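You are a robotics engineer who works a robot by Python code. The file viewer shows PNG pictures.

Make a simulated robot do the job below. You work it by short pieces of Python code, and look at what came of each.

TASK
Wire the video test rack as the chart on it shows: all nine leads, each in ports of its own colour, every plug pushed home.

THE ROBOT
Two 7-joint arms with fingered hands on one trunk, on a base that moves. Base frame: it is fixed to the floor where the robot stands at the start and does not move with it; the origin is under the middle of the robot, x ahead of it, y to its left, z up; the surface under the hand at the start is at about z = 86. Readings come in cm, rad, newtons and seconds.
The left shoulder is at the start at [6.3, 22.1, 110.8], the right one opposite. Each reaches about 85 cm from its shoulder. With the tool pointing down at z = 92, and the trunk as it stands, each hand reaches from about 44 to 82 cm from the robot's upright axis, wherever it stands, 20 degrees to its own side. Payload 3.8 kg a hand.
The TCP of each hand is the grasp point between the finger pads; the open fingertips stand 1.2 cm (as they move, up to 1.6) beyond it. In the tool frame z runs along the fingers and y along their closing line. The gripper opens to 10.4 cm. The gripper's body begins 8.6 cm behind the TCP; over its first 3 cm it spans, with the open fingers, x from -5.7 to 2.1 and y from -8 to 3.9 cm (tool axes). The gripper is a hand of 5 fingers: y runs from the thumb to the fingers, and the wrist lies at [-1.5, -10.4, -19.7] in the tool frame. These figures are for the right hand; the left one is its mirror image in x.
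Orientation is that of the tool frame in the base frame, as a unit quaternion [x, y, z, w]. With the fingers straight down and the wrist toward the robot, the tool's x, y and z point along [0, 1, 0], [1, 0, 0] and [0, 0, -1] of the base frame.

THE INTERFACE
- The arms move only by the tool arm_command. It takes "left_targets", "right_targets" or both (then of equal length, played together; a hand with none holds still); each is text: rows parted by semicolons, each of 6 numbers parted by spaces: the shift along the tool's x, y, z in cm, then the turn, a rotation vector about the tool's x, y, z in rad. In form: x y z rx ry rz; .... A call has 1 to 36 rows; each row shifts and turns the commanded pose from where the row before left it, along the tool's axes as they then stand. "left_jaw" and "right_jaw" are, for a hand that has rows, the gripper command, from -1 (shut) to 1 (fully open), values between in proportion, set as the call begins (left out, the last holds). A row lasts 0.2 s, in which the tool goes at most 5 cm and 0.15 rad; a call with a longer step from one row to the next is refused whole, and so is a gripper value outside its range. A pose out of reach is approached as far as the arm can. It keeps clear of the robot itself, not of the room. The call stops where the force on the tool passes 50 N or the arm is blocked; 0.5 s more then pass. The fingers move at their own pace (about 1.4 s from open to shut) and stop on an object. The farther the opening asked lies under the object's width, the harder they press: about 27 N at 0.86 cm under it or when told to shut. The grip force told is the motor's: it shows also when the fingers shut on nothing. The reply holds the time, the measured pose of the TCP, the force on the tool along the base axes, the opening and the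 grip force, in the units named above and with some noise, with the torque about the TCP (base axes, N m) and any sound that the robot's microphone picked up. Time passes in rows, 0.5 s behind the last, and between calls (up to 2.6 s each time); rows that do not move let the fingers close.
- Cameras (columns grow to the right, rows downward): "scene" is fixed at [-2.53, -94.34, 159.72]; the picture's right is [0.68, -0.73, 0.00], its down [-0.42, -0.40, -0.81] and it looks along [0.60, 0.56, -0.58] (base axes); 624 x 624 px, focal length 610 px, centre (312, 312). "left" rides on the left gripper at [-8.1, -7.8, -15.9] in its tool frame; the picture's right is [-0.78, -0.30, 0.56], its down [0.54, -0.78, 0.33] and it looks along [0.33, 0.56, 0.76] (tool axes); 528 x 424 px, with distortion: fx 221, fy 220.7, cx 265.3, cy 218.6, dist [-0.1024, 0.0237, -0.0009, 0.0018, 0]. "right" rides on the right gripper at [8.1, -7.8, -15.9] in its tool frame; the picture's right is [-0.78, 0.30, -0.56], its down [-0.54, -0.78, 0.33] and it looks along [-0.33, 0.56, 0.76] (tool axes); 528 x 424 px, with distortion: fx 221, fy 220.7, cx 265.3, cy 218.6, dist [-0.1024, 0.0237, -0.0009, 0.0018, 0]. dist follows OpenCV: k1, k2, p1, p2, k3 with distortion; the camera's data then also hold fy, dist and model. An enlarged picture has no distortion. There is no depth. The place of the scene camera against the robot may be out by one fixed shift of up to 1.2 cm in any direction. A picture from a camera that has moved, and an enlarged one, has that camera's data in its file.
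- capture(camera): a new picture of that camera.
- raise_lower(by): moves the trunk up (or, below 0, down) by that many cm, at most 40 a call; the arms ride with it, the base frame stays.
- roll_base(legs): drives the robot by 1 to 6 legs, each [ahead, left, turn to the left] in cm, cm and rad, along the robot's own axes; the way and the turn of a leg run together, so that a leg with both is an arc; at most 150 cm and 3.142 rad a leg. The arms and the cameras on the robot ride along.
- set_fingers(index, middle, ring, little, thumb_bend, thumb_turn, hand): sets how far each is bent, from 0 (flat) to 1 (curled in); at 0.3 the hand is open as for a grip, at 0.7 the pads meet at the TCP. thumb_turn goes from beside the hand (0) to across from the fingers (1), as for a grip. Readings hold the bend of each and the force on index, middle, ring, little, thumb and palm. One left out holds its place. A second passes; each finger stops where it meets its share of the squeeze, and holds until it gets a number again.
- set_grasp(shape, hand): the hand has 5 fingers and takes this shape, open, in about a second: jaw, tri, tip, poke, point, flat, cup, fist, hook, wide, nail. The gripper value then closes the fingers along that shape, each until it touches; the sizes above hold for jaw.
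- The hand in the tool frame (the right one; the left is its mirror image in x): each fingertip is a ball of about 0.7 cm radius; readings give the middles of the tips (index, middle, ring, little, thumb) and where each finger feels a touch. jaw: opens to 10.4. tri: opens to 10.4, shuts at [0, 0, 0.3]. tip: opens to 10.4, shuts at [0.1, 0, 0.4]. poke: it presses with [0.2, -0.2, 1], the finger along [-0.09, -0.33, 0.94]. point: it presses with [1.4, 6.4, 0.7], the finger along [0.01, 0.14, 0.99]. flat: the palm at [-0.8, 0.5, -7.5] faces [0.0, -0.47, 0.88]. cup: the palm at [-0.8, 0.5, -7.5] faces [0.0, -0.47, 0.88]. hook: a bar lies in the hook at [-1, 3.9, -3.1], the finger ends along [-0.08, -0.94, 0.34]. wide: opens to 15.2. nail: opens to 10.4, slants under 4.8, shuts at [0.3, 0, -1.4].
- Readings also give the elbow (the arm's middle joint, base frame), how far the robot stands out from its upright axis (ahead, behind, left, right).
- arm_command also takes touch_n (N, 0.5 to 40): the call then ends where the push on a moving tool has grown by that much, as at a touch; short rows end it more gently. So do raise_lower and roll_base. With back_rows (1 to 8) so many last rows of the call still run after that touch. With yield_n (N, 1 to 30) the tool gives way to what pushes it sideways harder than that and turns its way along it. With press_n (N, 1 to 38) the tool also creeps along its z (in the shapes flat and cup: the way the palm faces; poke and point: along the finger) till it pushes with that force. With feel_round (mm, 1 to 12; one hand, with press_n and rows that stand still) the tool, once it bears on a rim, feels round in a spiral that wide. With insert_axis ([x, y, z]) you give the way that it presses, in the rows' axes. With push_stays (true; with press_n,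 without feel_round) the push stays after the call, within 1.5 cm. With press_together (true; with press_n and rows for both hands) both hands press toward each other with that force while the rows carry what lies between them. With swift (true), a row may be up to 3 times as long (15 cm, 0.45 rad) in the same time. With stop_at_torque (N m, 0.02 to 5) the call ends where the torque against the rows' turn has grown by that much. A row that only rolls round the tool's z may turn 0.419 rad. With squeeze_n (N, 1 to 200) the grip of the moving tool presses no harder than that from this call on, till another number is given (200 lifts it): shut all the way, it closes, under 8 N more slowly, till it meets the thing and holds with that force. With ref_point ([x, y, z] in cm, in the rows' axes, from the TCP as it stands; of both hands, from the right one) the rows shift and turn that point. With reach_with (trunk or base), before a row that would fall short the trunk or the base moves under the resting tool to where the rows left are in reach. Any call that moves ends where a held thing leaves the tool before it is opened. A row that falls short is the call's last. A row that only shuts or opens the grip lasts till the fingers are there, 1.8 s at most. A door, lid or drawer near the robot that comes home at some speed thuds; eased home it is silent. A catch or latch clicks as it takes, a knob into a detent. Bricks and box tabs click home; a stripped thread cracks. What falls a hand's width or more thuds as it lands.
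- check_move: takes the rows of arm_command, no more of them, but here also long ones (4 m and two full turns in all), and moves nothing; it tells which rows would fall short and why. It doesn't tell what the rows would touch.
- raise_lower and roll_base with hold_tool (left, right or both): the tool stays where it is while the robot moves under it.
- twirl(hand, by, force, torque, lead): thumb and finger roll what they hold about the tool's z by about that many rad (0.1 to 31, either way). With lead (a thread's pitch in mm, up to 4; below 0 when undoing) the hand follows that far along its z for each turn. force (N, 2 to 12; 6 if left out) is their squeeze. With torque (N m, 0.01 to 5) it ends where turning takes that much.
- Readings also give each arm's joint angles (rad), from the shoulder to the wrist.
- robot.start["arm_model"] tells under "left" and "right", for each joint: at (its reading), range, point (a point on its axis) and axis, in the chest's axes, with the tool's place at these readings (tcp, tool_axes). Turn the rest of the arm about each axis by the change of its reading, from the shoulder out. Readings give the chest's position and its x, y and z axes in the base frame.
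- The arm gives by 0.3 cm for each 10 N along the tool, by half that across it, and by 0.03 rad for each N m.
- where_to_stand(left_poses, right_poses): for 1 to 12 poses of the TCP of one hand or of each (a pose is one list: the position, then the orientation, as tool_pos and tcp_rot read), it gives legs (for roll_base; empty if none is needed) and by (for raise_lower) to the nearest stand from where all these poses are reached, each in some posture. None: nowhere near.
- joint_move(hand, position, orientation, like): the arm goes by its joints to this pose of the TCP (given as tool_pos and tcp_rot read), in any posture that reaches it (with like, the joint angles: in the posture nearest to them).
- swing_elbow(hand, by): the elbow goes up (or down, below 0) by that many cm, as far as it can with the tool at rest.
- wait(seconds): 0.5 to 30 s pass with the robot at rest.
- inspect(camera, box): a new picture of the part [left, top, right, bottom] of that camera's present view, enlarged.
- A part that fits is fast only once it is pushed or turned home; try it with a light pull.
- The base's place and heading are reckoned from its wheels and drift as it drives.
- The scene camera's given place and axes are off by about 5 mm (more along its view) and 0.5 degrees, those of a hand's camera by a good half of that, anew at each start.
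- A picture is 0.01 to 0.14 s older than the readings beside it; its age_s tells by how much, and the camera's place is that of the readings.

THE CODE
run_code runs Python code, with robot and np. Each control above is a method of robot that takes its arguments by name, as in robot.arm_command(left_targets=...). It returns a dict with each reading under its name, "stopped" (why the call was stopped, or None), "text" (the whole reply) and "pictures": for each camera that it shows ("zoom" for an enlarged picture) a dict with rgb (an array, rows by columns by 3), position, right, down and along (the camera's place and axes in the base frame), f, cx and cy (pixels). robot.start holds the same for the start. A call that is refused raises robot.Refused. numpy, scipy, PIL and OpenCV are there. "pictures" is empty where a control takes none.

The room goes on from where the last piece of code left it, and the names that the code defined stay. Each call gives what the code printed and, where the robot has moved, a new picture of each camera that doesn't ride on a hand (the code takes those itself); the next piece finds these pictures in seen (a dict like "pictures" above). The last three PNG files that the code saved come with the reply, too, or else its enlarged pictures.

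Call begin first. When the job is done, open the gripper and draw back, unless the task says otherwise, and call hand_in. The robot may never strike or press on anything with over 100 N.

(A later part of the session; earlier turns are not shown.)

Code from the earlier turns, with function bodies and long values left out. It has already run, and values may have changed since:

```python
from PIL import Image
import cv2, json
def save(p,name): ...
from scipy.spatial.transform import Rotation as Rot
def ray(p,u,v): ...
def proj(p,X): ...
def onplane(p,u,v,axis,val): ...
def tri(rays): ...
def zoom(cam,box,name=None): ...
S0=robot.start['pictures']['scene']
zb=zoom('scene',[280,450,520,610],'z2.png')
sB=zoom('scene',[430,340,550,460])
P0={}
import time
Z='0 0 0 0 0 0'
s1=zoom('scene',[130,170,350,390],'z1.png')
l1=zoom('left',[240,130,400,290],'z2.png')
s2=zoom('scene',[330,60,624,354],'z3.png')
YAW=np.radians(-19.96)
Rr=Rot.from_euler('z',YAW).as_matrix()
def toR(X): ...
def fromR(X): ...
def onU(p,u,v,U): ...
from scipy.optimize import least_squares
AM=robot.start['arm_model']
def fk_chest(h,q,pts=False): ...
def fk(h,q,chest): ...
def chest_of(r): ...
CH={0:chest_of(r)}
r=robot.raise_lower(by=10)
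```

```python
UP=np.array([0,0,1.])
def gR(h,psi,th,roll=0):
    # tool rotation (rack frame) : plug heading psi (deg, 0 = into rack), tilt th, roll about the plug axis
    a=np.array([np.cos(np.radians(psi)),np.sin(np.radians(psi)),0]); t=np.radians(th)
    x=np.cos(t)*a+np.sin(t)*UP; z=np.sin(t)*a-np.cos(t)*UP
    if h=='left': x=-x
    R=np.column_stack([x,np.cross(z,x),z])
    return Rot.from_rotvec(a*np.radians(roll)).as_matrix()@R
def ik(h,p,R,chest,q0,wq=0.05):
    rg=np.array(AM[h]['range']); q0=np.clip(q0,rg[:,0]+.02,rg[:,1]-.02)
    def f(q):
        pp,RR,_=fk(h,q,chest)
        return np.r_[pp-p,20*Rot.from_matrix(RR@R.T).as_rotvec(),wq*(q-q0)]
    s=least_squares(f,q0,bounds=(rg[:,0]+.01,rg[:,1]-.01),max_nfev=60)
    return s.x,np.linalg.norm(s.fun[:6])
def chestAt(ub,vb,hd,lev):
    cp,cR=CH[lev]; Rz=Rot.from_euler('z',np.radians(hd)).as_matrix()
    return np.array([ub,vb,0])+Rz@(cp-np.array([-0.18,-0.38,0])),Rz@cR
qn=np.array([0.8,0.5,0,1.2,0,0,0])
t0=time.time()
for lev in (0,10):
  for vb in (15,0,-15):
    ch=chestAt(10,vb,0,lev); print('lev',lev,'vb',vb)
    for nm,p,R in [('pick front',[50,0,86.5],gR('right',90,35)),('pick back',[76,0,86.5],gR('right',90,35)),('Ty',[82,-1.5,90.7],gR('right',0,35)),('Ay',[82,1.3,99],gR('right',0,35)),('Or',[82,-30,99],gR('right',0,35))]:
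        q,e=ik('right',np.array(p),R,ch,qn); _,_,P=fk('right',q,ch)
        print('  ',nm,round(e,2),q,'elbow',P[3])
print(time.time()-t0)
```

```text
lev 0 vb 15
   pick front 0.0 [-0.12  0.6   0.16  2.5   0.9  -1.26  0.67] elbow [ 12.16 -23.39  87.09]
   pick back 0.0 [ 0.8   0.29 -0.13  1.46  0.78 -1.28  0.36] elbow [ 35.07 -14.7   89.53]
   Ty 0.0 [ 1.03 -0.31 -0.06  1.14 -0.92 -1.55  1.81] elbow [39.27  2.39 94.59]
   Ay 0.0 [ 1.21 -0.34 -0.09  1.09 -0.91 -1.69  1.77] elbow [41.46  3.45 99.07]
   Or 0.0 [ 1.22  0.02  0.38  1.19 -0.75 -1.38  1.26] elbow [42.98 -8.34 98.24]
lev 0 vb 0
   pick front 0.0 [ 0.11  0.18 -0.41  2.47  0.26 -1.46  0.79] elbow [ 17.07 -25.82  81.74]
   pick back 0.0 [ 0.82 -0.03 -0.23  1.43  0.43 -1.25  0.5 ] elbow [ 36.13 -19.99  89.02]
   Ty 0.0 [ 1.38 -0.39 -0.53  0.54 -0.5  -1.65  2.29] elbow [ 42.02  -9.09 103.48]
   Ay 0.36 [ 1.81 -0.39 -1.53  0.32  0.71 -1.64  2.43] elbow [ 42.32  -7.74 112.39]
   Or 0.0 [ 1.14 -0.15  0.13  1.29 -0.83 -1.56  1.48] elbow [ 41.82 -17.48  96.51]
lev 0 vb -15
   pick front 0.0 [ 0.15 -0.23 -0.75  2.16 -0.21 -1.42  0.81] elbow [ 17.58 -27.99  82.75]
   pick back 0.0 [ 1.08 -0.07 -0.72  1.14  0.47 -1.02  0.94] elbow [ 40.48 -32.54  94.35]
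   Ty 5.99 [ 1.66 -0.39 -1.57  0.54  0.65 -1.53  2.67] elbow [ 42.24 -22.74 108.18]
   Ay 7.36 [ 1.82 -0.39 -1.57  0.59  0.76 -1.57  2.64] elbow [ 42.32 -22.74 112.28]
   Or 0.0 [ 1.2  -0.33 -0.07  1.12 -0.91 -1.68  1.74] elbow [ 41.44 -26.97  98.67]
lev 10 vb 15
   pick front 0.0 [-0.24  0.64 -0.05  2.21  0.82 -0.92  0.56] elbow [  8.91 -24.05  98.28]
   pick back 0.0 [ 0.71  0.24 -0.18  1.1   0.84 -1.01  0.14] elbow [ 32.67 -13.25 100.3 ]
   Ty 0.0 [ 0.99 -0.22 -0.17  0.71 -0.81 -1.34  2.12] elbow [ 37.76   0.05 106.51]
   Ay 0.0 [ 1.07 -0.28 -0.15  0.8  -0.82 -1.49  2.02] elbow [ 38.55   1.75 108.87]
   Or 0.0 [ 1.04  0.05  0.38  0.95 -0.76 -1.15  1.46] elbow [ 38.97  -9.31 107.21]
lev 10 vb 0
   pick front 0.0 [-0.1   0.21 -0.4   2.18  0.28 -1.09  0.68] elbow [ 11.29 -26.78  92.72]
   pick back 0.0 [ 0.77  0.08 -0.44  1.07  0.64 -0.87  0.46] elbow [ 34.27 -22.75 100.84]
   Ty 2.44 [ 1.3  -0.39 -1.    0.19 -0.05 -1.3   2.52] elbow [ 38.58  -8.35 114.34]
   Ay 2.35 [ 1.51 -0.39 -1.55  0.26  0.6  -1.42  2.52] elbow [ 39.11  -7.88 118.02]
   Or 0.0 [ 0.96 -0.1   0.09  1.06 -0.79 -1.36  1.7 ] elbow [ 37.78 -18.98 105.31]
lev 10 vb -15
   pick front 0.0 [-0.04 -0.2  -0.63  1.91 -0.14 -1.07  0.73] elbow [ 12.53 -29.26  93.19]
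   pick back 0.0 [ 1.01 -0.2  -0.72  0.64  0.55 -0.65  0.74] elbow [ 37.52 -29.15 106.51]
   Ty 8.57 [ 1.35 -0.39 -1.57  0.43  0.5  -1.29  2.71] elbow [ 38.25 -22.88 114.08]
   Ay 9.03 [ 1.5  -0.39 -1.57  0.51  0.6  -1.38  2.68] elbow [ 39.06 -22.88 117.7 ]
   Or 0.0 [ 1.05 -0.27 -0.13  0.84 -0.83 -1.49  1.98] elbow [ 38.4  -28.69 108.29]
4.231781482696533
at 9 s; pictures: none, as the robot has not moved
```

```python
W={'R':Rr.copy(),'t':np.zeros(3)}   # base(odom) = R @ rack + t
def toR(X): return W['R'].T@(np.array(X,float)-W['t'])
def fromR(X): return W['R']@np.array(X,float)+W['t']
LAST={'r':r}
def upd(r):
    if 'right_tool_pos' in r: LAST['r']=r
    return r
def poseB(h,r=None):
    r=r or LAST['r']; return np.array(r[h+'_tool_pos'],float),Rot.from_quat(r[h+'_tcp_rot']).as_matrix()
def pose(h,r=None):
    p,R=poseB(h,r); return toR(p),W['R'].T@R
def force(h,r=None):
    r=r or LAST['r']; return W['R'].T@np.array(r[h+'_ft_force'])
def basepose():
    x,y,hd=LAST['r']['robot x, y, heading']; p=toR([x,y,0]); return p[0],p[1],np.degrees(hd-np.arctan2(W['R'][1,0],W['R'][0,0]))
def chestR():
    cp,cR=chest_of(LAST['r']); return toR(cp),W['R'].T@cR
def mkrows(p0,R0,way,step=3.0,rstep=0.12):
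    rows=[]
    for p1,R1 in way:
        p1=np.array(p1,float); R1=R0 if R1 is None else R1
        rv=Rot.from_matrix(R0.T@R1).as_rotvec()
        n=int(max(1,np.ceil(np.linalg.norm(p1-p0)/step),np.ceil(np.linalg.norm(rv)/rstep)))
        Rc=R0.copy()
        for i in range(n):
            rows.append(np.r_[Rc.T@(p1-p0)/n,rv/n]); Rc=Rc@Rot.from_rotvec(rv/n).as_matrix()
        p0,R0=p1,R1
    return rows
def txt(rows): return '; '.join(' '.join('%.4f'%x for x in r) for r in rows)
def status(h,r=None):
    r=r or LAST['r']; p,R=pose(h,r)
    return '%s p=%s F=%s op=%.2f gf=%.1f stop=%s'%(h,p,force(h,r),r[h+'_opening'],r[h+'_gripper_force'],r.get('stopped'))
KNOWN=('t:','left_','right_','trunk travel','robot x','stands out','chest ')
def extra(r):
    return [l for l in r['text'].split('\n') if l.strip() and not l.startswith(KNOWN)]
def go(h,way,step=3.0,rstep=0.12,jaw=None,quiet=False,hold=0,**kw):
    p0,R0=pose(h); rows=mkrows(p0,R0,way,step,rstep)+[np.zeros(6)]*hold
    for i in range(0,len(rows),36):
        a={h+'_targets':txt(rows[i:i+36])}
        if jaw is not None and i==0: a[h+'_jaw']=jaw
        r=upd(robot.arm_command(**a,**kw))
        ex=extra(r)
        if ex: print('  !',ex)
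        if r['stopped']: break
    if not quiet:
        p,R=pose(h); Rt=[w[1] for w in way if w[1] is not None]
        print(status(h),'err',np.round(np.linalg.norm(p-way[-1][0]),2), np.round(np.degrees(Rot.from_matrix(R.T@Rt[-1]).magnitude()),2) if Rt else '')
    return r
def chk(h,way):
    p0,R0=pose(h); rows=mkrows(p0,R0,way,100,1.0)
    return robot.check_move(**{h+'_targets':txt(rows)})['text']
def jawv(op): return float(np.clip(op/10.35*2-1,-1,1))
def grip(h,op,**kw):
    r=upd(robot.arm_command(**{h+'_targets':Z,h+'_jaw':jawv(op)},**kw)); ex=extra(r)
    if ex: print('  !',ex)
    return r
def drive(u,v,hd):
    u0,v0,h0=basepose(); legs=[]
    d=Rot.from_euler('z',-np.radians(h0)).apply([u-u0,v-v0,0])
    if np.hypot(*d[:2])>0.3: legs.append([float(d[0]),float(d[1]),0.0])
    if abs(hd-h0)>0.5: legs.append([0.0,0.0,float(np.radians(hd-h0))])
    r=upd(robot.roll_base(legs=legs)); print('base',np.round(basepose(),2),r['stopped'],extra(r),r['stands out']); return r
for lev in (0,10):
  for vb,hd in ((12,20),(5,20),(5,35)):
    ch=chestAt(10,vb,hd,lev); print('lev',lev,'vb',vb,hd)
    for nm,p,R in [('pick front',[50,0,86.5],gR('right',90,35)),('pick back',[76,0,86.5],gR('right',90,35)),('Ty',[82,-1.5,90.7],gR('right',0,35)),('Ay',[82,1.3,99],gR('right',0,35)),('Or',[82,-30,99],gR('right',0,35))]:
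        q,e=ik('right',np.array(p),R,ch,qn); _,_,P=fk('right',q,ch)
        print('  ',nm,round(e,2),q,'elbow',P[3])
print(basepose(),pose('left'),pose('right'))
```

```text
lev 0 vb 12 20
   pick front 4.07 [-1.07  0.87  0.91  2.5   1.35 -0.65  0.69] elbow [ 16.84 -33.79 103.74]
   pick back 0.0 [ 0.4   0.57  0.24  1.79  0.87 -1.29  0.51] elbow [ 36.46 -18.7   87.65]
   Ty 0.0 [ 0.86 -0.19  0.23  1.55 -1.04 -1.6   1.64] elbow [40.84  5.42 90.08]
   Ay 0.0 [ 1.04 -0.18  0.15  1.5  -1.07 -1.76  1.58] elbow [44.03  6.54 94.03]
   Or 0.0 [ 1.05  0.2   0.68  1.57 -0.75 -1.47  1.07] elbow [47.64 -5.39 94.09]
lev 0 vb 5 20
   pick front 5.25 [-0.72  1.13  0.55  2.5   0.99 -0.73  1.17] elbow [ 26.11 -40.97 101.97]
   pick back 0.0 [ 0.49  0.42  0.12  1.81  0.68 -1.31  0.59] elbow [ 37.73 -21.05  86.37]
   Ty 0.0 [ 0.92 -0.22  0.09  1.41 -1.06 -1.68  1.79] elbow [41.35 -0.1  91.43]
   Ay 0.0 [ 1.11 -0.22  0.04  1.34 -1.06 -1.82  1.74] elbow [44.28  1.28 95.83]
   Or 0.0 [ 1.03  0.07  0.58  1.65 -0.85 -1.53  1.15] elbow [46.62 -8.56 93.27]
lev 0 vb 5 35
   pick front 7.12 [-1.14  0.6   0.91  2.5   1.47 -0.59  0.52] elbow [ 20.4  -36.46 103.52]
   pick back 0.0 [ 0.18  0.46  0.56  1.98  0.76 -1.36  0.56] elbow [ 37.89 -19.41  85.3 ]
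   Ty 0.0 [ 0.82 -0.17  0.41  1.69 -1.15 -1.62  1.62] elbow [41.42  5.3  89.1 ]
   Ay 0.0 [ 1.   -0.11  0.3   1.64 -1.18 -1.8   1.55] elbow [45.17  6.26 92.75]
   Or 0.0 [ 1.04  0.18  0.93  1.8  -0.89 -1.46  0.93] elbow [50.53 -2.39 93.52]
lev 10 vb 12 20
   pick front 0.0 [-0.74  0.43  0.36  2.41  0.76 -0.82  0.59] elbow [  9.27 -25.47 101.59]
   pick back 0.0 [ 0.29  0.48  0.15  1.51  0.84 -1.03  0.33] elbow [ 33.32 -17.29  97.01]
   Ty 0.0 [ 0.7  -0.11  0.19  1.26 -0.96 -1.44  1.92] elbow [37.93  1.9  99.61]
   Ay 0.0 [ 0.82 -0.15  0.14  1.31 -0.99 -1.59  1.82] elbow [ 39.86   3.81 102.24]
   Or 0.0 [ 0.81  0.13  0.74  1.43 -0.76 -1.24  1.24] elbow [ 42.37  -5.61 101.8 ]
lev 10 vb 5 20
   pick front 0.0 [-0.55  0.24  0.13  2.43  0.46 -0.97  0.62] elbow [  9.88 -25.96  96.91]
   pick back 0.0 [ 0.36  0.45 -0.03  1.52  0.72 -0.98  0.51] elbow [ 34.55 -22.54  97.02]
   Ty 0.0 [ 0.79 -0.14  0.04  1.09 -0.95 -1.52  2.08] elbow [ 39.27  -3.42 101.54]
   Ay 0.0 [ 0.91 -0.18  0.01  1.12 -0.97 -1.66  1.99] elbow [ 40.92  -1.46 104.52]
   Or 0.0 [ 0.82 -0.02  0.69  1.49 -0.9  -1.27  1.31] elbow [ 41.34  -8.03 101.61]
lev 10 vb 5 35
   pick front 0.73 [-0.61 -0.37  0.54  2.5   0.67 -1.08  0.09] elbow [  7.25 -12.35  98.49]
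   pick back 0.0 [ 0.    0.5   0.38  1.73  0.77 -1.    0.52] elbow [ 34.66 -22.51  96.29]
   Ty 0.0 [ 0.63 -0.12  0.4   1.43 -1.08 -1.47  1.9 ] elbow [38.39  1.3  98.22]
   Ay 0.0 [ 0.77 -0.14  0.34  1.47 -1.14 -1.62  1.8 ] elbow [ 40.49   3.57 100.94]
   Or 0.0 [ 0.78  0.07  1.02  1.69 -0.86 -1.24  1.12] elbow [ 44.4   -3.15 100.6 ]
(np.float64(-0.039469278324431784), np.float64(-0.41861936896009544), np.float64(19.96)) (array([ 42.48,   7.81, 140.72]), array([[-0.34,  0.94, -0.  ],
       [ 0.94,  0.34, -0.  ],
       [ 0.  , -0.  , -1.  ]])) (array([ 52.27, -29.55, 144.96]), array([[-0.34,  0.94, -0.01],
       [ 0.94,  0.34, -0.  ],
       [ 0.  , -0.01, -1.  ]]))
at 9 s; pictures: none, as the robot has not moved
```

```python
def jmove(h,p,R,like=None):
    kw={} if like is None else {'like':[float(x) for x in like]}
    r=upd(robot.joint_move(hand=h,position=[float(x) for x in fromR(p)],orientation=[float(x) for x in Rot.from_matrix(W['R']@R).as_quat()],**kw))
    print(status(h),extra(r),np.array(r[h+'_joint angles']),'elbow',toR(r[h+'_elbow'])); return r
ch=chestR()
pL=np.array([36,36,118.]); RL=gR('left',-70,20)
q,e=ik('left',pL,RL,ch,qn); print(q,e,fk('left',q,ch)[2])
r=jmove('left',pL,RL,like=q)
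r=robot.capture(camera='left'); save(r['pictures']['left'],'l.png')
r=robot.capture(camera='right'); save(r['pictures']['right'],'r.png')
```

```text
[ 0.9   0.76 -0.13  2.09  1.12 -1.85  0.79] 0.00031763723736810066 [[ -2.07  15.4  121.57]
 [ -4.43  21.88 121.57]
 [ -2.12  29.16 117.27]
 [  5.4   46.63 109.23]
 [ 12.35  46.15 117.62]
 [ 23.4   40.09 136.02]
 [ 27.02  39.81 131.89]]
left p=[ 35.96  36.1  118.01] F=[0.17 0.7  0.1 ] op=1.57 gf=0.1 stop=None [] [ 1.29  1.23 -0.69  2.09  1.46 -1.43  0.92] elbow [ -2.83  51.04 119.18]
at 11 s; pictures: scene, l.png, r.png
```

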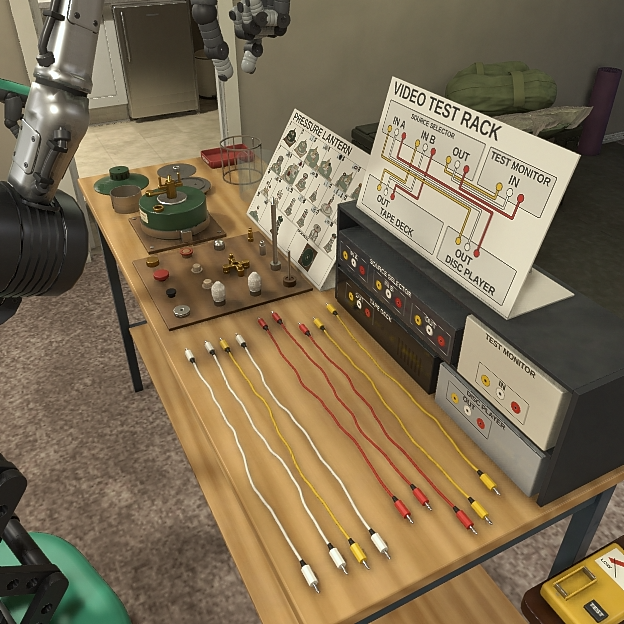

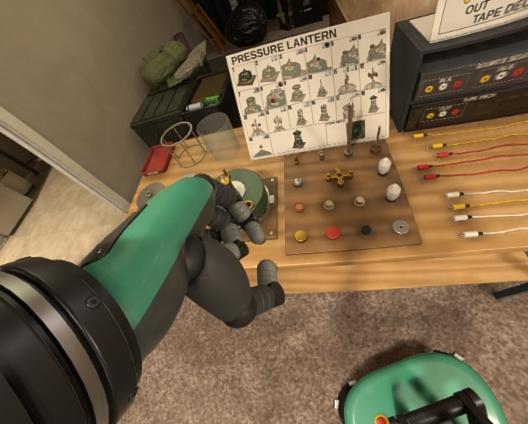

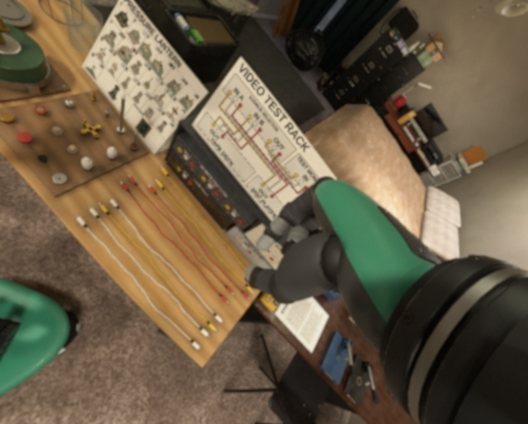

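```python
pr=r['pictures']['right']
for uv in [(226,390),(262,334),(280,388)]: print('chair',toR(onplane(pr,*uv,2,5)))
print('base front',toR(onplane(pr,72,325,2,15)))
r=drive(7,10,20)
r=upd(robot.raise_lower(by=4)); print(chestR())
ch=chestR()
p=np.array([58,-12,112.]); R=gR('right',60,25)
q,e=ik('right',p,R,ch,qn); print(q,e,fk('right',q,ch)[2])
r=jmove('right',p,R,like=q)
r=robot.capture(camera='right'); save(r['pictures']['right'],'r.png')
r=robot.capture(camera='left'); save(r['pictures']['left'],'l.png')
```

```text
chair [  52.33 -112.08    5.  ]
chair [  96.39 -111.19    5.  ]
chair [  77.4  -149.23    5.  ]
base front [ 23.68 -17.25  15.  ]
base [ 6.94 10.31 20.13] None [] [51.8, 38.2, 56.4, 51.9]
(array([  5.72,   9.85, 125.41]), array([[ 0.94, -0.34,  0.05],
       [ 0.34,  0.94,  0.02],
       [-0.05,  0.  ,  1.  ]]))
[ 0.28  0.38  0.5   2.41  0.33 -2.    0.79] 0.0005941562898134042 [[ 14.64  -3.08 125.24]
 [ 17.    -9.57 125.24]
 [ 19.88 -11.96 117.32]
 [ 29.31 -17.96  99.95]
 [ 35.86 -17.65 108.66]
 [ 44.11 -15.17 129.23]
 [ 47.9  -15.22 125.25]]
right p=[ 58.03 -11.97 111.9 ] F=[-0.45  0.37  1.1 ] op=1.47 gf=0.0 stop=None [] [-0.48  1.14  0.84  2.4   0.93 -1.49  1.45] elbow [ 23.1  -36.35 115.3 ]
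at 20 s; pictures: scene, r.png, l.png
```

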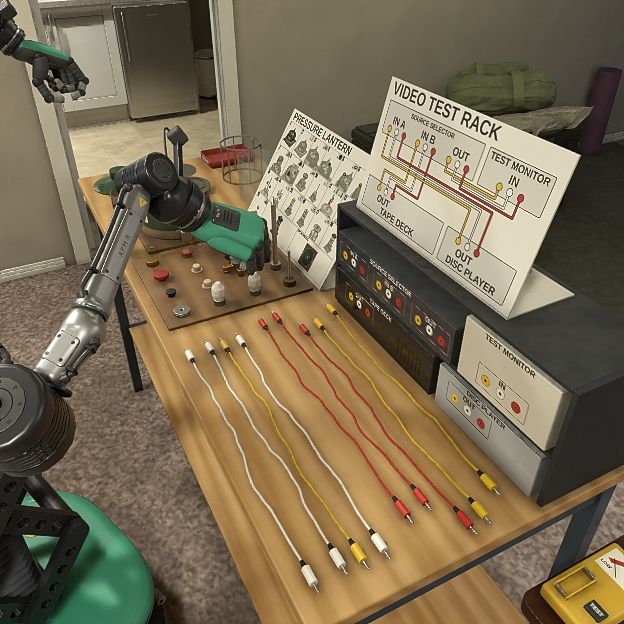

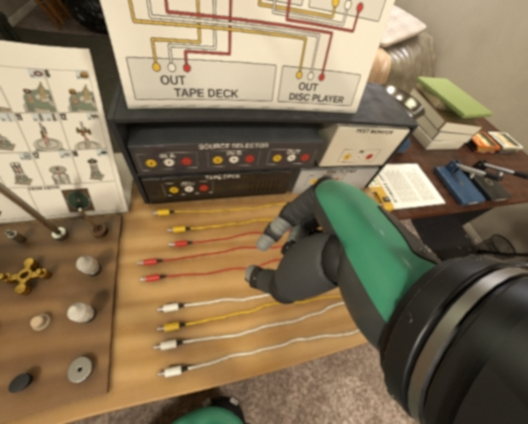

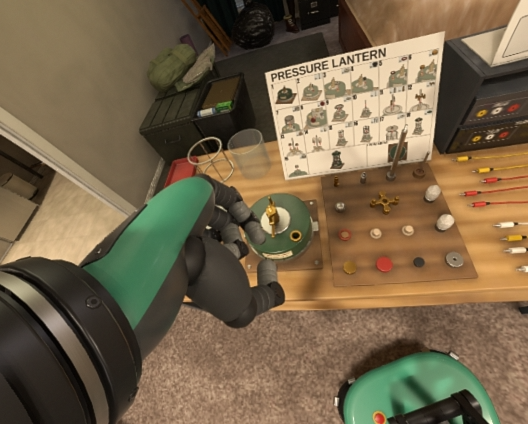

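```python
PORT={k:toR(X) for k,X in P0.items()}
PORT.update(Dy=np.array([83.9,-35.2,90.8]),Dw=np.array([83.9,-38.4,90.8]),Dr=np.array([83.9,-41.6,90.8]),My=np.array([83.9,-40.8,99]),Mw=np.array([83.9,-44,99]),Mr=np.array([83.9,-47.2,99]))
CAM={'right':dict(t=np.array([8.1,-7.8,-15.9]),R=None),'left':dict(t=np.array([-8.1,-7.8,-15.9]),R=None)}
def nominal(h):
    r=robot.capture(camera=h); p=r['pictures'][h]; pb,Rb=poseB(h)
    C=np.column_stack([p['right'],p['down'],p['along']])
    return Rb.T@(p['position']-pb),Rot.from_matrix(Rb.T@C).as_matrix()
for h in CAM:
    t,R=nominal(h); CAM[h]['t0']=t; CAM[h]['R0']=R; CAM[h]['t']=t.copy(); CAM[h]['R']=R.copy(); print(h,t,R.T)
SC={'dt':np.zeros(3),'dR':np.eye(3)}
def wrap(p,cam):
    # picture with its camera in the rack frame (calibrated)
    q=dict(p); q['cam']=cam; C=Rot.from_matrix(np.column_stack([p['right'],p['down'],p['along']])).as_matrix()
    if cam=='scene':
        pos=Rr.T@np.array(p['position'])+SC['dt']; C=SC['dR']@Rr.T@C
    else:
        c=CAM[cam]; Rb=C@c['R0'].T; pb=np.array(p['position'])-Rb@c['t0']; q['tcpB']=(pb,Rb)
        q['tcp']=(toR(pb),W['R'].T@Rb)
        pos=toR(pb+Rb@c['t']); C=W['R'].T@Rb@c['R']
    q['position']=pos; q['right'],q['down'],q['along']=C.T
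    q['rgb']=np.asarray(p['rgb']).astype(np.uint8)
    return q
def cap(cam,name=None):
    p=wrap(robot.capture(camera=cam)['pictures'][cam],cam)
    if name: save(p,name)
    return p
def projN(p,X):
    X=np.asarray(X,float)-p['position']; zc=X@p['along']
    x=X@p['right']/zc; y=X@p['down']/zc
    if p.get('dist') is not None:
        k1,k2,p1,p2,k3=p['dist']; r2=x*x+y*y; s=1+k1*r2+k2*r2*r2
        x,y=x*s+2*p1*x*y+p2*(r2+2*x*x), y*s+p1*(r2+2*y*y)+2*p2*x*y
    return np.stack([p['f']*x+p['cx'],p.get('fy',p['f'])*y+p['cy']],-1)
def camnow(cam):
    if cam=='scene':
        q=wrap(S0,'scene'); return q
    p,R=pose(cam); c=CAM[cam]; C=R@c['R']
    return dict(position=p+R@c['t'],right=C[:,0],down=C[:,1],along=C[:,2],f=221.0,fy=220.7,cx=265.3,cy=218.6,dist=np.array([-0.1024,0.0237,-0.0009,0.0018,0]))
def look(cam,X,mag=6,name=None):
    c=camnow(cam); u,v=projN(c,X); Wd,Hh=(624,624) if cam=='scene' else (528,424)
    w,h=Wd/mag,Hh/mag
    l=np.clip(u-w/2,0,Wd-w); t=np.clip(v-h/2,0,Hh-h)
    r=robot.inspect(camera=cam,box=[int(round(l)),int(round(t)),int(round(l)+round(w)),int(round(t)+round(h))])
    p=wrap(r['pictures']['zoom'],cam)
    if name: save(p,name)
    return p
r=go('right',[([68,-8,100],gR('right',20,35))])
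a=cap('right','r.png')
b=look('right',PORT['Tw'],4,'z1.png')
c=look('right',[76.2,-2,86.4],5,'z2.png')
```

```text
right [  8.19  -7.88 -16.18] [[-0.77  0.3  -0.56]
 [-0.54 -0.78  0.33]
 [-0.33  0.56  0.76]]
left [ -8.13  -7.82 -16.01] [[-0.78 -0.3   0.56]
 [ 0.53 -0.78  0.33]
 [ 0.33  0.56  0.76]]
  ! ["right joints allow a turn about the tool's z of: [0.175, -2.094]"]
right p=[ 67.91  -8.11 100.05] F=[-0.25  0.97  1.3 ] op=1.47 gf=0.1 stop=None err 0.15 0.25
at 22 s; pictures: scene, r.png, z1.png, z2.png
```

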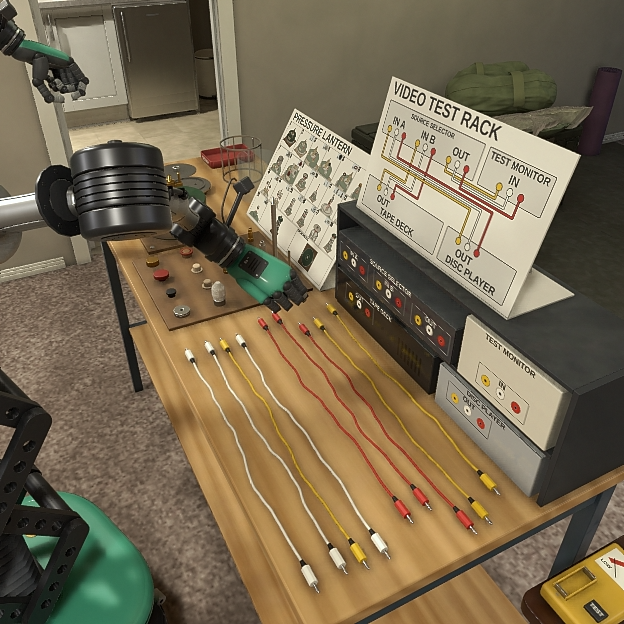

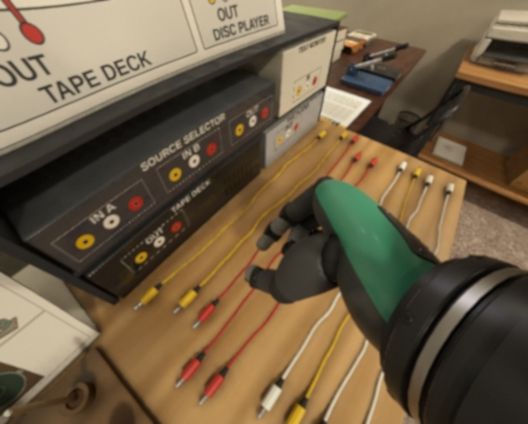

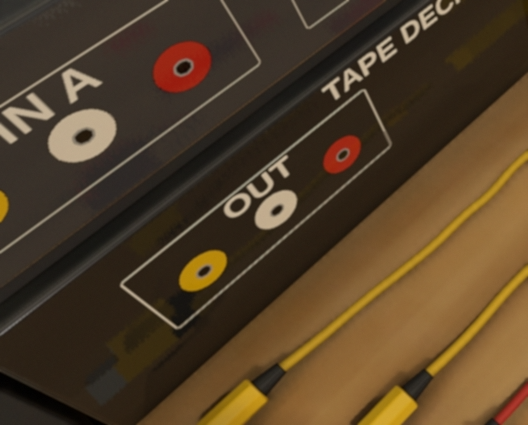

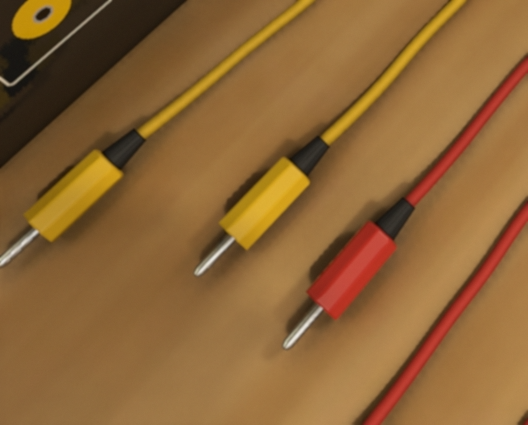

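```python
r=upd(robot.wait(seconds=1)); print(r['right_joint angles'],toR(r['right_elbow']),chestR()[0])
print(robot.capture(camera='right')['taken'])
for h in CAM:
    ts=[];Rs=[]
    for i in range(3):
        r=upd(robot.wait(seconds=0.5)); t,R=nominal(h); ts.append(t);Rs.append(R)
    print(np.round(np.array(ts),3))
    t=np.mean(ts,0);R=Rot.from_matrix(Rs).mean().as_matrix()
    CAM[h]['t0']=t; CAM[h]['R0']=R; CAM[h]['t']=t.copy(); CAM[h]['R']=R.copy(); print(h,np.round(R.T,4).tolist())
def rect(p,C,ax,ay,half,res):
    hx,hy=(half,half) if np.isscalar(half) else half
    gx=np.arange(-hx,hx+1e-9,res); gy=np.arange(-hy,hy+1e-9,res)
    X=np.asarray(C,float)+gx[None,:,None]*np.asarray(ax,float)+gy[:,None,None]*np.asarray(ay,float)
    uv=projN(p,X).astype(np.float32)
    im=cv2.remap(p['rgb'],uv[...,0],uv[...,1],cv2.INTER_LINEAR,borderValue=(0,0,0))
    return im,X,uv
def findport(p,k,C=None,search=1.2,dbg=False):
    # returns pixel, point on the panel plane, score
    C=PORT[k] if C is None else C; res=0.025
    im,X,uv=rect(p,C,[0,-1,0],[0,0,-1],search+1.0,res); f=im.astype(np.float32)
    R_,G_,B_=f[...,0],f[...,1],f[...,2]
    s={'y':(R_+G_)/2-B_,'r':R_-(G_+B_)/2,'w':(R_+G_+B_)/3}[k[1]]
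    g=np.arange(-40,41)*res; rr=np.hypot(*np.meshgrid(g,g))
    T=np.clip((rr-0.27)/0.06+.5,0,1)*np.clip((0.8-rr)/0.06+.5,0,1)
    if k=='Mw': T=np.clip((rr-0.22)/0.06+.5,0,1)
    m=cv2.matchTemplate(s,T.astype(np.float32),cv2.TM_CCOEFF_NORMED)
    i,j=np.unravel_index(np.argmax(m),m.shape); sc=float(m[i,j]); di=dj=0
    if 0<i<m.shape[0]-1 and 0<j<m.shape[1]-1:
        di=.5*(m[i-1,j]-m[i+1,j])/(m[i-1,j]-2*m[i,j]+m[i+1,j]); dj=.5*(m[i,j-1]-m[i,j+1])/(m[i,j-1]-2*m[i,j]+m[i,j+1])
    else: sc=0
    Xc=X[i+40,j+40]+dj*res*np.array([0,-1,0])+di*res*np.array([0,0,-1])
    px=projN(p,Xc)
    if not(15<px[0]<p['rgb'].shape[1]-15 and 15<px[1]<p['rgb'].shape[0]-15): sc=0
    if dbg:
        im=im.copy(); cv2.circle(im,(int(j+40),int(i+40)),int(0.8/res),(0,255,0),1); return px,Xc,sc,im
    return px,Xc,sc
b=look('right',PORT['Tw'],4); ims=[]
for k in ('Ty','Tw','Tr','Aw','Ar'):
    px,X,sc,im=findport(b,k,dbg=True); ims.append(im); print(k,X-PORT[k],sc)
Image.fromarray(np.hstack(ims)).save('z1.png')
```

```text
[-0.883, 2.129, 0.518, 2.042, 0.787, -1.328, 2.976] [ 39.2  -27.05 132.78] [  5.62   9.87 125.06]

[[  8.07  -7.86 -16.01]
 [  8.07  -7.86 -16.01]
 [  8.07  -7.86 -16.01]]
right [[-0.7764, 0.2957, -0.5565], [-0.5342, -0.7774, 0.3322], [-0.3344, 0.5552, 0.7616]]
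[[ -8.13  -7.81 -16.02]
 [ -8.13  -7.81 -16.02]
 [ -8.13  -7.81 -16.02]]
left [[-0.7772, -0.2958, 0.5553], [0.5338, -0.7773, 0.333], [0.3332, 0.5553, 0.762]]
Ty [ 0.    0.08 -0.14] 0.8646379709243774
Tw [ 0.    0.15 -0.17] 0.8623232245445251
Tr [ 0.    0.17 -0.15] 0.8775120377540588
Aw [ 0.    0.1  -0.18] 0.8709456920623779
Ar [ 0.    0.15 -0.13] 0.8820594549179077
at 26 s; pictures: scene, z1.png
```

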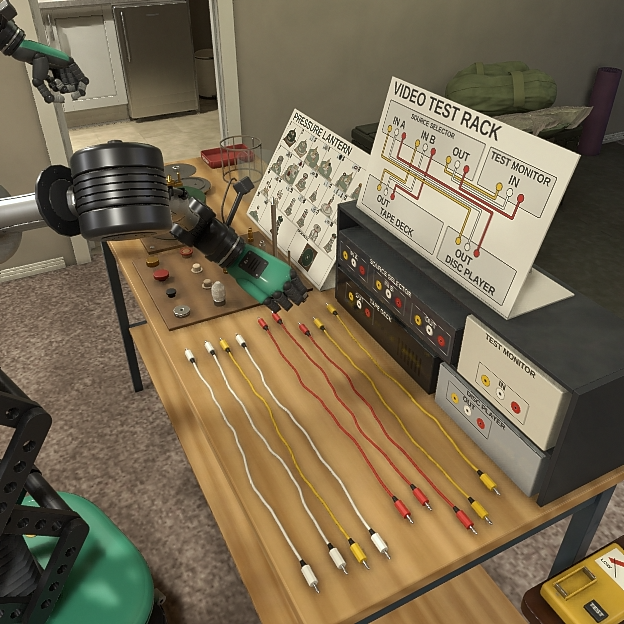

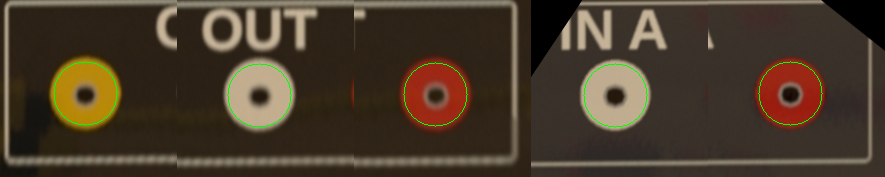

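```python
import inspect as _i
def findport(p,k,C=None,search=1.2,dbg=False):
    C=PORT[k] if C is None else C; res=0.025; n=44
    im,X,uv=rect(p,C,[0,-1,0],[0,0,-1],search+n*res,res); f=im.astype(np.float32)
    R_,G_,B_=f[...,0],f[...,1],f[...,2]
    s={'y':(R_+G_)/2-B_,'r':R_-(G_+B_)/2,'w':(R_+G_+B_)/3}[k[1]]
    g=np.arange(-n,n+1)*res; rr=np.hypot(*np.meshgrid(g,g))
    T=np.clip((rr-0.3)/0.06+.5,0,1)*np.clip((0.89-rr)/0.06+.5,0,1)
    if k=='Mw': T=np.clip((rr-0.24)/0.06+.5,0,1)-0.3*np.exp(-((rr-0.89)/0.04)**2)
    m=cv2.matchTemplate(s,T.astype(np.float32),cv2.TM_CCOEFF_NORMED)
    i,j=np.unravel_index(np.argmax(m),m.shape); sc=float(m[i,j]); di=dj=0
    if 0<i<m.shape[0]-1 and 0<j<m.shape[1]-1:
        di=.5*(m[i-1,j]-m[i+1,j])/(m[i-1,j]-2*m[i,j]+m[i+1,j]); dj=.5*(m[i,j-1]-m[i,j+1])/(m[i,j-1]-2*m[i,j]+m[i,j+1])
    else: sc=0
    Xc=X[i+n,j+n]+dj*res*np.array([0,-1,0])+di*res*np.array([0,0,-1])
    px=projN(p,Xc); w=uv[i:i+2*n+1,j:j+2*n+1]
    if w[...,0].min()<0 or w[...,1].min()<0 or w[...,0].max()>p['rgb'].shape[1] or w[...,1].max()>p['rgb'].shape[0]: sc=0
    if dbg:
        im=im.copy(); cv2.circle(im,(int(j+n),int(i+n)),int(0.89/res),(0,255,0),1); return px,Xc,sc,im
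    return px,Xc,sc
def portobs(cam,groups='ABOTDM',thr=0.86,search=1.2,verbose=False):
    out=[]; c=camnow(cam); Wd,Hh=(624,624) if cam=='scene' else (528,424)
    for g in groups:
        X=PORT[g+'w']; d=X-c['position']; dist=np.linalg.norm(d)
        if d@c['along']/dist<0.55 or d[0]/dist<0.2: continue
        u,v=projN(c,X)
        if not(15<u<Wd-15 and 15<v<Hh-15): continue
        span=np.abs(projN(c,PORT[g+'y']+[0,2.2,0])-projN(c,PORT[g+'r']-[0,2.2,0]))+projN(c,X)*0+12
        mag=float(np.clip(min(Wd/span[0],Hh/span[1])/1.15,2,6))
        p=look(cam,X,mag)
        for col in 'ywr':
            px,Xc,sc=findport(p,g+col,search=search)
            if verbose: print(g+col,Xc-PORT[g+col],round(sc,2))
            if sc>thr:
                o=dict(k=g+col,cam=cam,xy=np.array([(px[0]-p['cx'])/p['f'],(px[1]-p['cy'])/p.get('fy',p['f'])]),sc=sc,X=Xc,ray=ray(p,*px))
                if cam!='scene': o['tcpB']=p['tcpB']; o['meas']=poseB(cam)
                out.append(o)
    return out
def settle(s=0.5): return upd(robot.wait(seconds=s))
r=upd(robot.swing_elbow(hand='right',by=-22)); print(extra(r),r['right_joint angles'],toR(r['right_elbow']))
settle(1)
OBS=[]
o=portobs('right',verbose=True); OBS+=o
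print(o[0]['tcpB'][0]-o[0]['meas'][0])
```

```text
['right hand out of reach, approached as far as the arm can: row 1'] [-1.119, 1.983, 0.826, 2.046, 0.691, -1.442, 2.847] [ 38.26 -28.89 128.37]
Ay [ 0.    0.07 -0.2 ] 0.99
Aw [ 0.    0.11 -0.17] 0.97
Ar [ 0.    0.16 -0.13] 0.98
By [ 0.    0.19 -0.15] 0.98
Bw [ 0.    0.2  -0.17] 0.97
Br [ 0.    0.24 -0.16] 0.98
Oy [ 0.    0.32 -0.14] 0.97
Ow [ 0.    0.39 -0.17] 0.96
Or [ 0.    0.44 -0.17] 0.96
Ty [ 0.    0.08 -0.15] 0.98
Tw [ 0.    0.15 -0.17] 0.97
Tr [ 0.    0.17 -0.17] 0.98
Dy [0.   0.56 0.04] 0.93
Dw [0.   0.63 0.07] 0.84
Dr [0.   0.71 0.11] 0.92
My [ 0.    0.75 -0.01] 0.9
Mw [ 0.    0.81 -0.  ] 0.83
Mr [0.   0.93 0.03] 0.9
[ 0.06 -0.01 -0.03]
at 28 s; pictures: scene, 068_zoom.png, 069_zoom.png, 070_zoom.png
```

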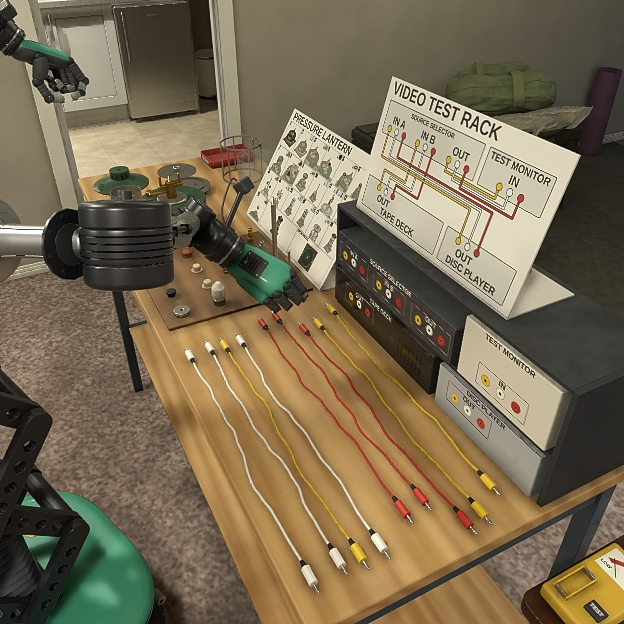

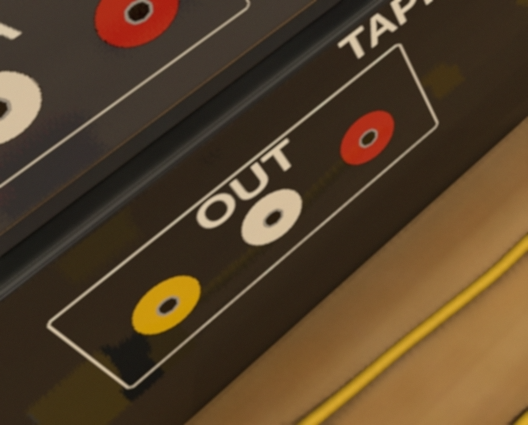

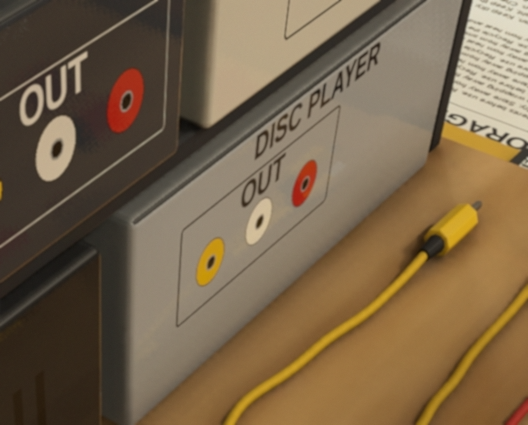

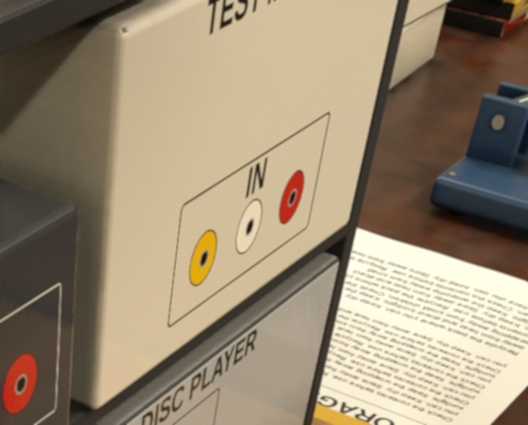

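```python
def nopic(): Image.new('RGB',(8,8)).save('none.png')
def postures(h,p,R,n=14,ch=None):
    ch=ch or chestR(); rg=np.array(AM[h]['range']); rs=np.random.RandomState(1); out=[]
    for i in range(n):
        q,e=ik(h,np.array(p,float),R,ch,rg[:,0]+rs.rand(7)*(rg[:,1]-rg[:,0]),0.02)
        if e<0.05: out.append((fk(h,q,ch)[2][3],q))
    out.sort(key=lambda a:a[0][2])
    for e,q in out: print('   elbow',e,'q',q)
for nm,p,R in [('now',)+pose('right'),('pick',[76,-2,86.5],gR('right',90,35)),('Ty',[82,-1.5,90.7],gR('right',0,35))]:
    print(nm); postures('right',p,R)
    q,e=ik('right',np.array(p),R,chestR(),qn); print('  natural',q,e,fk('right',q,chestR())[2][3])
nopic()
```

```text
now
   elbow [24.62 -0.49 97.92] q [ 0.32 -0.23  0.29  2.05  2.43  1.42 -1.91]
   elbow [24.23  3.98 99.72] q [ 0.38 -0.39  0.4   2.05 -0.81 -1.31  1.11]
   elbow [ 32.77 -27.88 108.39] q [ 0.38  0.93 -0.41  2.05  0.15 -1.73  2.22]
   elbow [ 35.46 -30.59 116.49] q [ 0.8   1.19 -0.94  2.05  0.4  -1.65  2.5 ]
   elbow [ 35.69 -30.69 117.27] q [ 0.87  1.21 -1.02  2.05 -2.72  1.64 -0.61]
   elbow [ 36.94 -30.69 121.97] q [ 1.39  1.25 -1.6   2.05 -2.6   1.57 -0.47]
   elbow [ 37.99 -29.77 126.58] q [ 1.88  1.2  -2.15  2.05  0.65 -1.48  2.8 ]
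   elbow [ 39.18 -26.46 133.48] q [-0.85  2.15  0.48  2.05  0.81 -1.31  2.99]
   elbow [ 39.49 -24.28 136.25] q [-0.76  2.27  0.34  2.05 -2.28  1.23 -0.07]
   elbow [ 39.62 -18.01 141.32] q [-0.67  2.56  0.13  2.05 -2.16  1.01  0.11]
  natural [ 0.38 -0.39  0.4   2.05 -0.81 -1.31  1.11] 0.0003283173070931956 [24.23  3.98 99.72]
pick
   elbow [ 33.03 -19.6  102.48] q [ 0.41  0.55 -0.03  1.23 -2.18  0.87 -2.88]
   elbow [ 34.96  -2.41 102.73] q [ 0.71 -0.09  0.89  1.23  0.24 -1.24 -0.33]
   elbow [ 33.85 -22.84 104.93] q [ 0.44  0.71 -0.26  1.23  1.12 -0.75  0.36]
   elbow [ 34.85 -24.95 107.51] q [ 0.51  0.84 -0.49  1.23 -1.89  0.63 -2.71]
   elbow [ 37.17 -27.   112.89] q [ 0.79  1.01 -1.04  1.23  1.52 -0.42  0.51]
   elbow [ 39.45 -26.82 117.66] q [ 1.2   1.06 -1.66  1.23 -1.26  0.23 -2.71]
   elbow [ 42.77   2.77 118.07] q [ 1.43 -0.18  2.02  1.23  2.57  1.12  2.12]
   elbow [ 41.52 -25.11 121.66] q [ 1.54  0.99 -2.21  1.23 -0.23  0.11  2.8 ]
  natural [ 0.42  0.42  0.13  1.23  0.85 -0.96  0.17] 0.0015266680190357705 [ 32.71 -16.82 101.2 ]
Ty
   elbow [ 37.05   3.4  107.7 ] q [ 0.9  -0.23  0.52  0.87 -1.3  -1.2   2.05]
   elbow [ 36.99   3.88 108.  ] q [ 0.91 -0.25  0.57  0.87  1.79  1.18 -1.1 ]
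   elbow [ 41.71  -8.5  109.1 ] q [ 0.96  0.33 -0.72  0.87 -0.12 -1.53  2.43]
   elbow [ 42.08  -8.97 109.69] q [ 0.98  0.36 -0.81  0.87 -0.05 -1.53  2.47]
   elbow [ 44.74 -10.61 115.53] q [ 1.27  0.47 -1.51  0.87  0.54 -1.47  2.71]
   elbow [ 46.02  -8.61 121.05] q [ 1.54  0.4  -2.16  0.87 -2.09  1.31 -0.26]
   elbow [ 41.98   5.85 123.86] q [ 1.67 -0.25  2.56  0.87 -0.39  0.74 -0.49]
  natural [ 0.83 -0.01  0.05  0.87 -0.86 -1.38  2.15] 0.000984870647803797 [ 38.21  -1.43 106.23]
at 28 s; pictures: none.png
```

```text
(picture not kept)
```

```python
r=go('right',[([60,-8,116],None)])
p=np.array([62,-5,116.]); R=gR('right',50,30)
q,e=ik('right',p,R,chestR(),qn); print(q,e)
r=jmove('right',p,R,like=q); settle(1)
OBS+=portobs('right'); print(len(OBS))
def joints(h): print('   q',np.array(LAST['r'][h+'_joint angles']),'elbow',toR(LAST['r'][h+'_elbow']),'chest z',LAST['r']['chest position'][2])
r=go('right',[([70,-5,102],gR('right',50,35))]); settle(1); joints('right')
OBS+=portobs('right'); print(len(OBS))
nopic()
```

```text
! ["right joints allow a turn about the tool's z of: [0.349, -0.524]"]
right p=[ 60.01  -7.92 115.99] F=[0.27 0.42 0.2 ] op=1.47 gf=0.2 stop=None err 0.08 
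[ 0.52  0.72  0.06  2.29  0.42 -2.    1.41] 0.000847077691828226
right p=[ 61.94  -4.89 115.97] F=[-0.09 -1.2   0.1 ] op=1.47 gf=0.0 stop=None [] [ 0.51  1.12 -0.08  2.3   0.73 -1.79  1.74] elbow [ 33.85 -31.19 114.73]
29
  ! ["right joints allow a turn about the tool's z of: [1.745, -1.047]"]
right p=[ 70.25  -5.   102.02] F=[-0.31  0.85  0.5 ] op=1.47 gf=0.0 stop=None err 0.25 0.21
   q [ 0.26  1.   -0.18  2.03  0.42 -1.3   1.75] elbow [ 30.96 -30.21 109.28] chest z 124.92
44
at 36 s; pictures: scene, none.png
```

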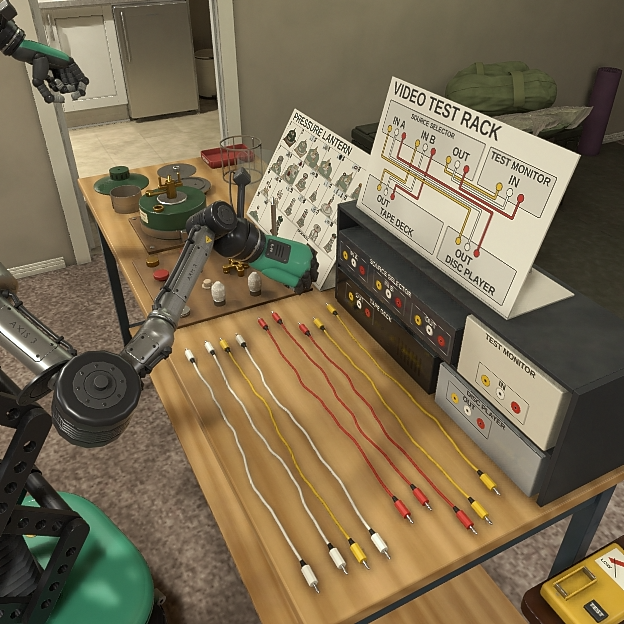

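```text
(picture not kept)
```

```python
KNOWN=KNOWN+('right joints allow','left joints allow')
for p,R in [([73,-14,98],gR('right',90,35)),([70,-25,101],gR('right',70,45,-20)),([68,-36,104],gR('right',45,50,-10)),([75,-30,98],gR('right',0,40)),([76,-12,96],gR('right',0,35)),([68,-2,102],gR('right',35,20,15))]:
    r=go('right',[(p,R)]); settle(1); joints('right')
    o=portobs('right'); OBS+=o; print(len(o),[a['k'] for a in o], o[0]['tcpB'][0]-o[0]['meas'][0] if o else '')
    if r['stopped']: break
SOBS=portobs('scene',verbose=True)
nopic()
```

```text
right p=[ 72.8  -14.03  97.98] F=[ 0.31 -0.85 -0.8 ] op=1.47 gf=0.1 stop=None err 0.2 0.42
   q [ 0.17  1.17 -0.06  1.47  1.56 -0.81  0.33] elbow [ 30.17 -33.34 113.73] chest z 124.92
12 ['Ay', 'Aw', 'Ar', 'By', 'Bw', 'Br', 'Oy', 'Ow', 'Or', 'Ty', 'Tw', 'Tr'] [ 0.17  0.14 -0.01]
right p=[ 70.06 -24.86 101.02] F=[ 0.34  0.23 -0.5 ] op=1.47 gf=0.1 stop=None err 0.16 0.48
   q [-0.52  0.9   0.65  1.71  1.51 -0.43  0.26] elbow [ 18.62 -34.42 109.28] chest z 125.08
13 ['Ay', 'Aw', 'Ar', 'By', 'Bw', 'Br', 'Oy', 'Ow', 'Ty', 'Tw', 'Tr', 'Mw', 'Mr'] [ 0.07 -0.1   0.13]
right p=[ 68.01 -36.07 103.82] F=[-0.32  0.31 -1.  ] op=1.47 gf=0.0 stop=None err 0.19 0.45
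   q [-0.56  0.79  0.9   1.76  1.03 -0.62  0.92] elbow [ 15.62 -34.11 108.19] chest z 125.08
13 ['By', 'Bw', 'Br', 'Oy', 'Ow', 'Or', 'Ty', 'Tw', 'Tr', 'Dy', 'My', 'Mw', 'Mr'] [0.07 0.09 0.28]
right p=[ 74.99 -29.96  98.18] F=[ 1.25 -0.5  -1.4 ] op=1.47 gf=0.0 stop=None err 0.18 0.4
   q [ 0.23  0.68  0.19  1.62 -0.14 -1.43  1.95] elbow [ 30.07 -24.86 103.56] chest z 125.02
7 ['Oy', 'Ow', 'Or', 'Dy', 'Dr', 'My', 'Mr'] [ 0.08 -0.14  0.02]
right p=[ 76.11 -12.07  95.91] F=[0.52 0.61 0.4 ] op=1.47 gf=0.0 stop=None err 0.16 0.26
   q [ 0.53  0.44 -0.18  1.52 -0.35 -1.69  2.07] elbow [ 34.86 -15.57 102.39] chest z 125.03
14 ['Aw', 'Ar', 'By', 'Bw', 'Br', 'Oy', 'Ow', 'Or', 'Ty', 'Tw', 'Tr', 'Dy', 'Dr', 'My'] [-0.05  0.06  0.01]
right p=[ 67.85  -2.02 101.91] F=[-0.86  0.33  0.2 ] op=1.47 gf=0.1 stop=None err 0.17 0.46
   q [ 0.54  0.45 -0.09  1.86  0.15 -1.94  1.5 ] elbow [ 35.56 -16.11 102.91] chest z 125.08
15 ['Ay', 'Aw', 'Ar', 'By', 'Bw', 'Br', 'Oy', 'Ow', 'Or', 'Ty', 'Tw', 'Tr', 'Dy', 'Dr', 'My'] [0.02 0.15 0.07]
Ay [ 0.    0.37 -0.47] 0.97
Aw [ 0.    0.34 -0.44] 0.96
Ar [ 0.    0.34 -0.41] 0.97
By [ 0.    0.28 -0.42] 0.97
Bw [ 0.    0.28 -0.46] 0.95
Br [ 0.    0.28 -0.45] 0.97
Oy [ 0.    0.26 -0.45] 0.97
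Ow [ 0.    0.25 -0.48] 0.96
Or [ 0.    0.23 -0.5 ] 0.98
Ty [ 0.    0.31 -0.43] 0.95
Tw [ 0.    0.36 -0.47] 0.96
Tr [ 0.    0.36 -0.48] 0.97
Dy [ 0.    0.18 -0.38] 0.97
Dw [ 0.    0.15 -0.37] 0.75
Dr [ 0.    0.14 -0.34] 0.97
My [ 0.    0.24 -0.35] 0.95
Mw [ 0.    0.22 -0.33] 0.82
Mr [ 0.    0.21 -0.31] 0.95
at 52 s; pictures: scene, none.png
```

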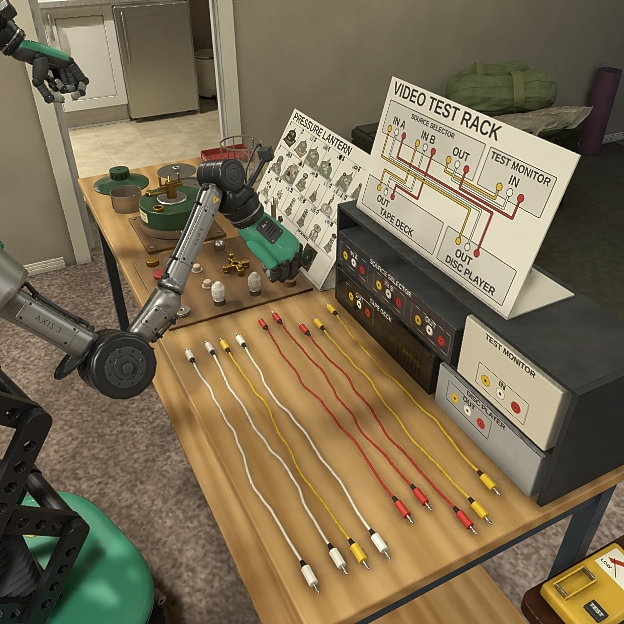

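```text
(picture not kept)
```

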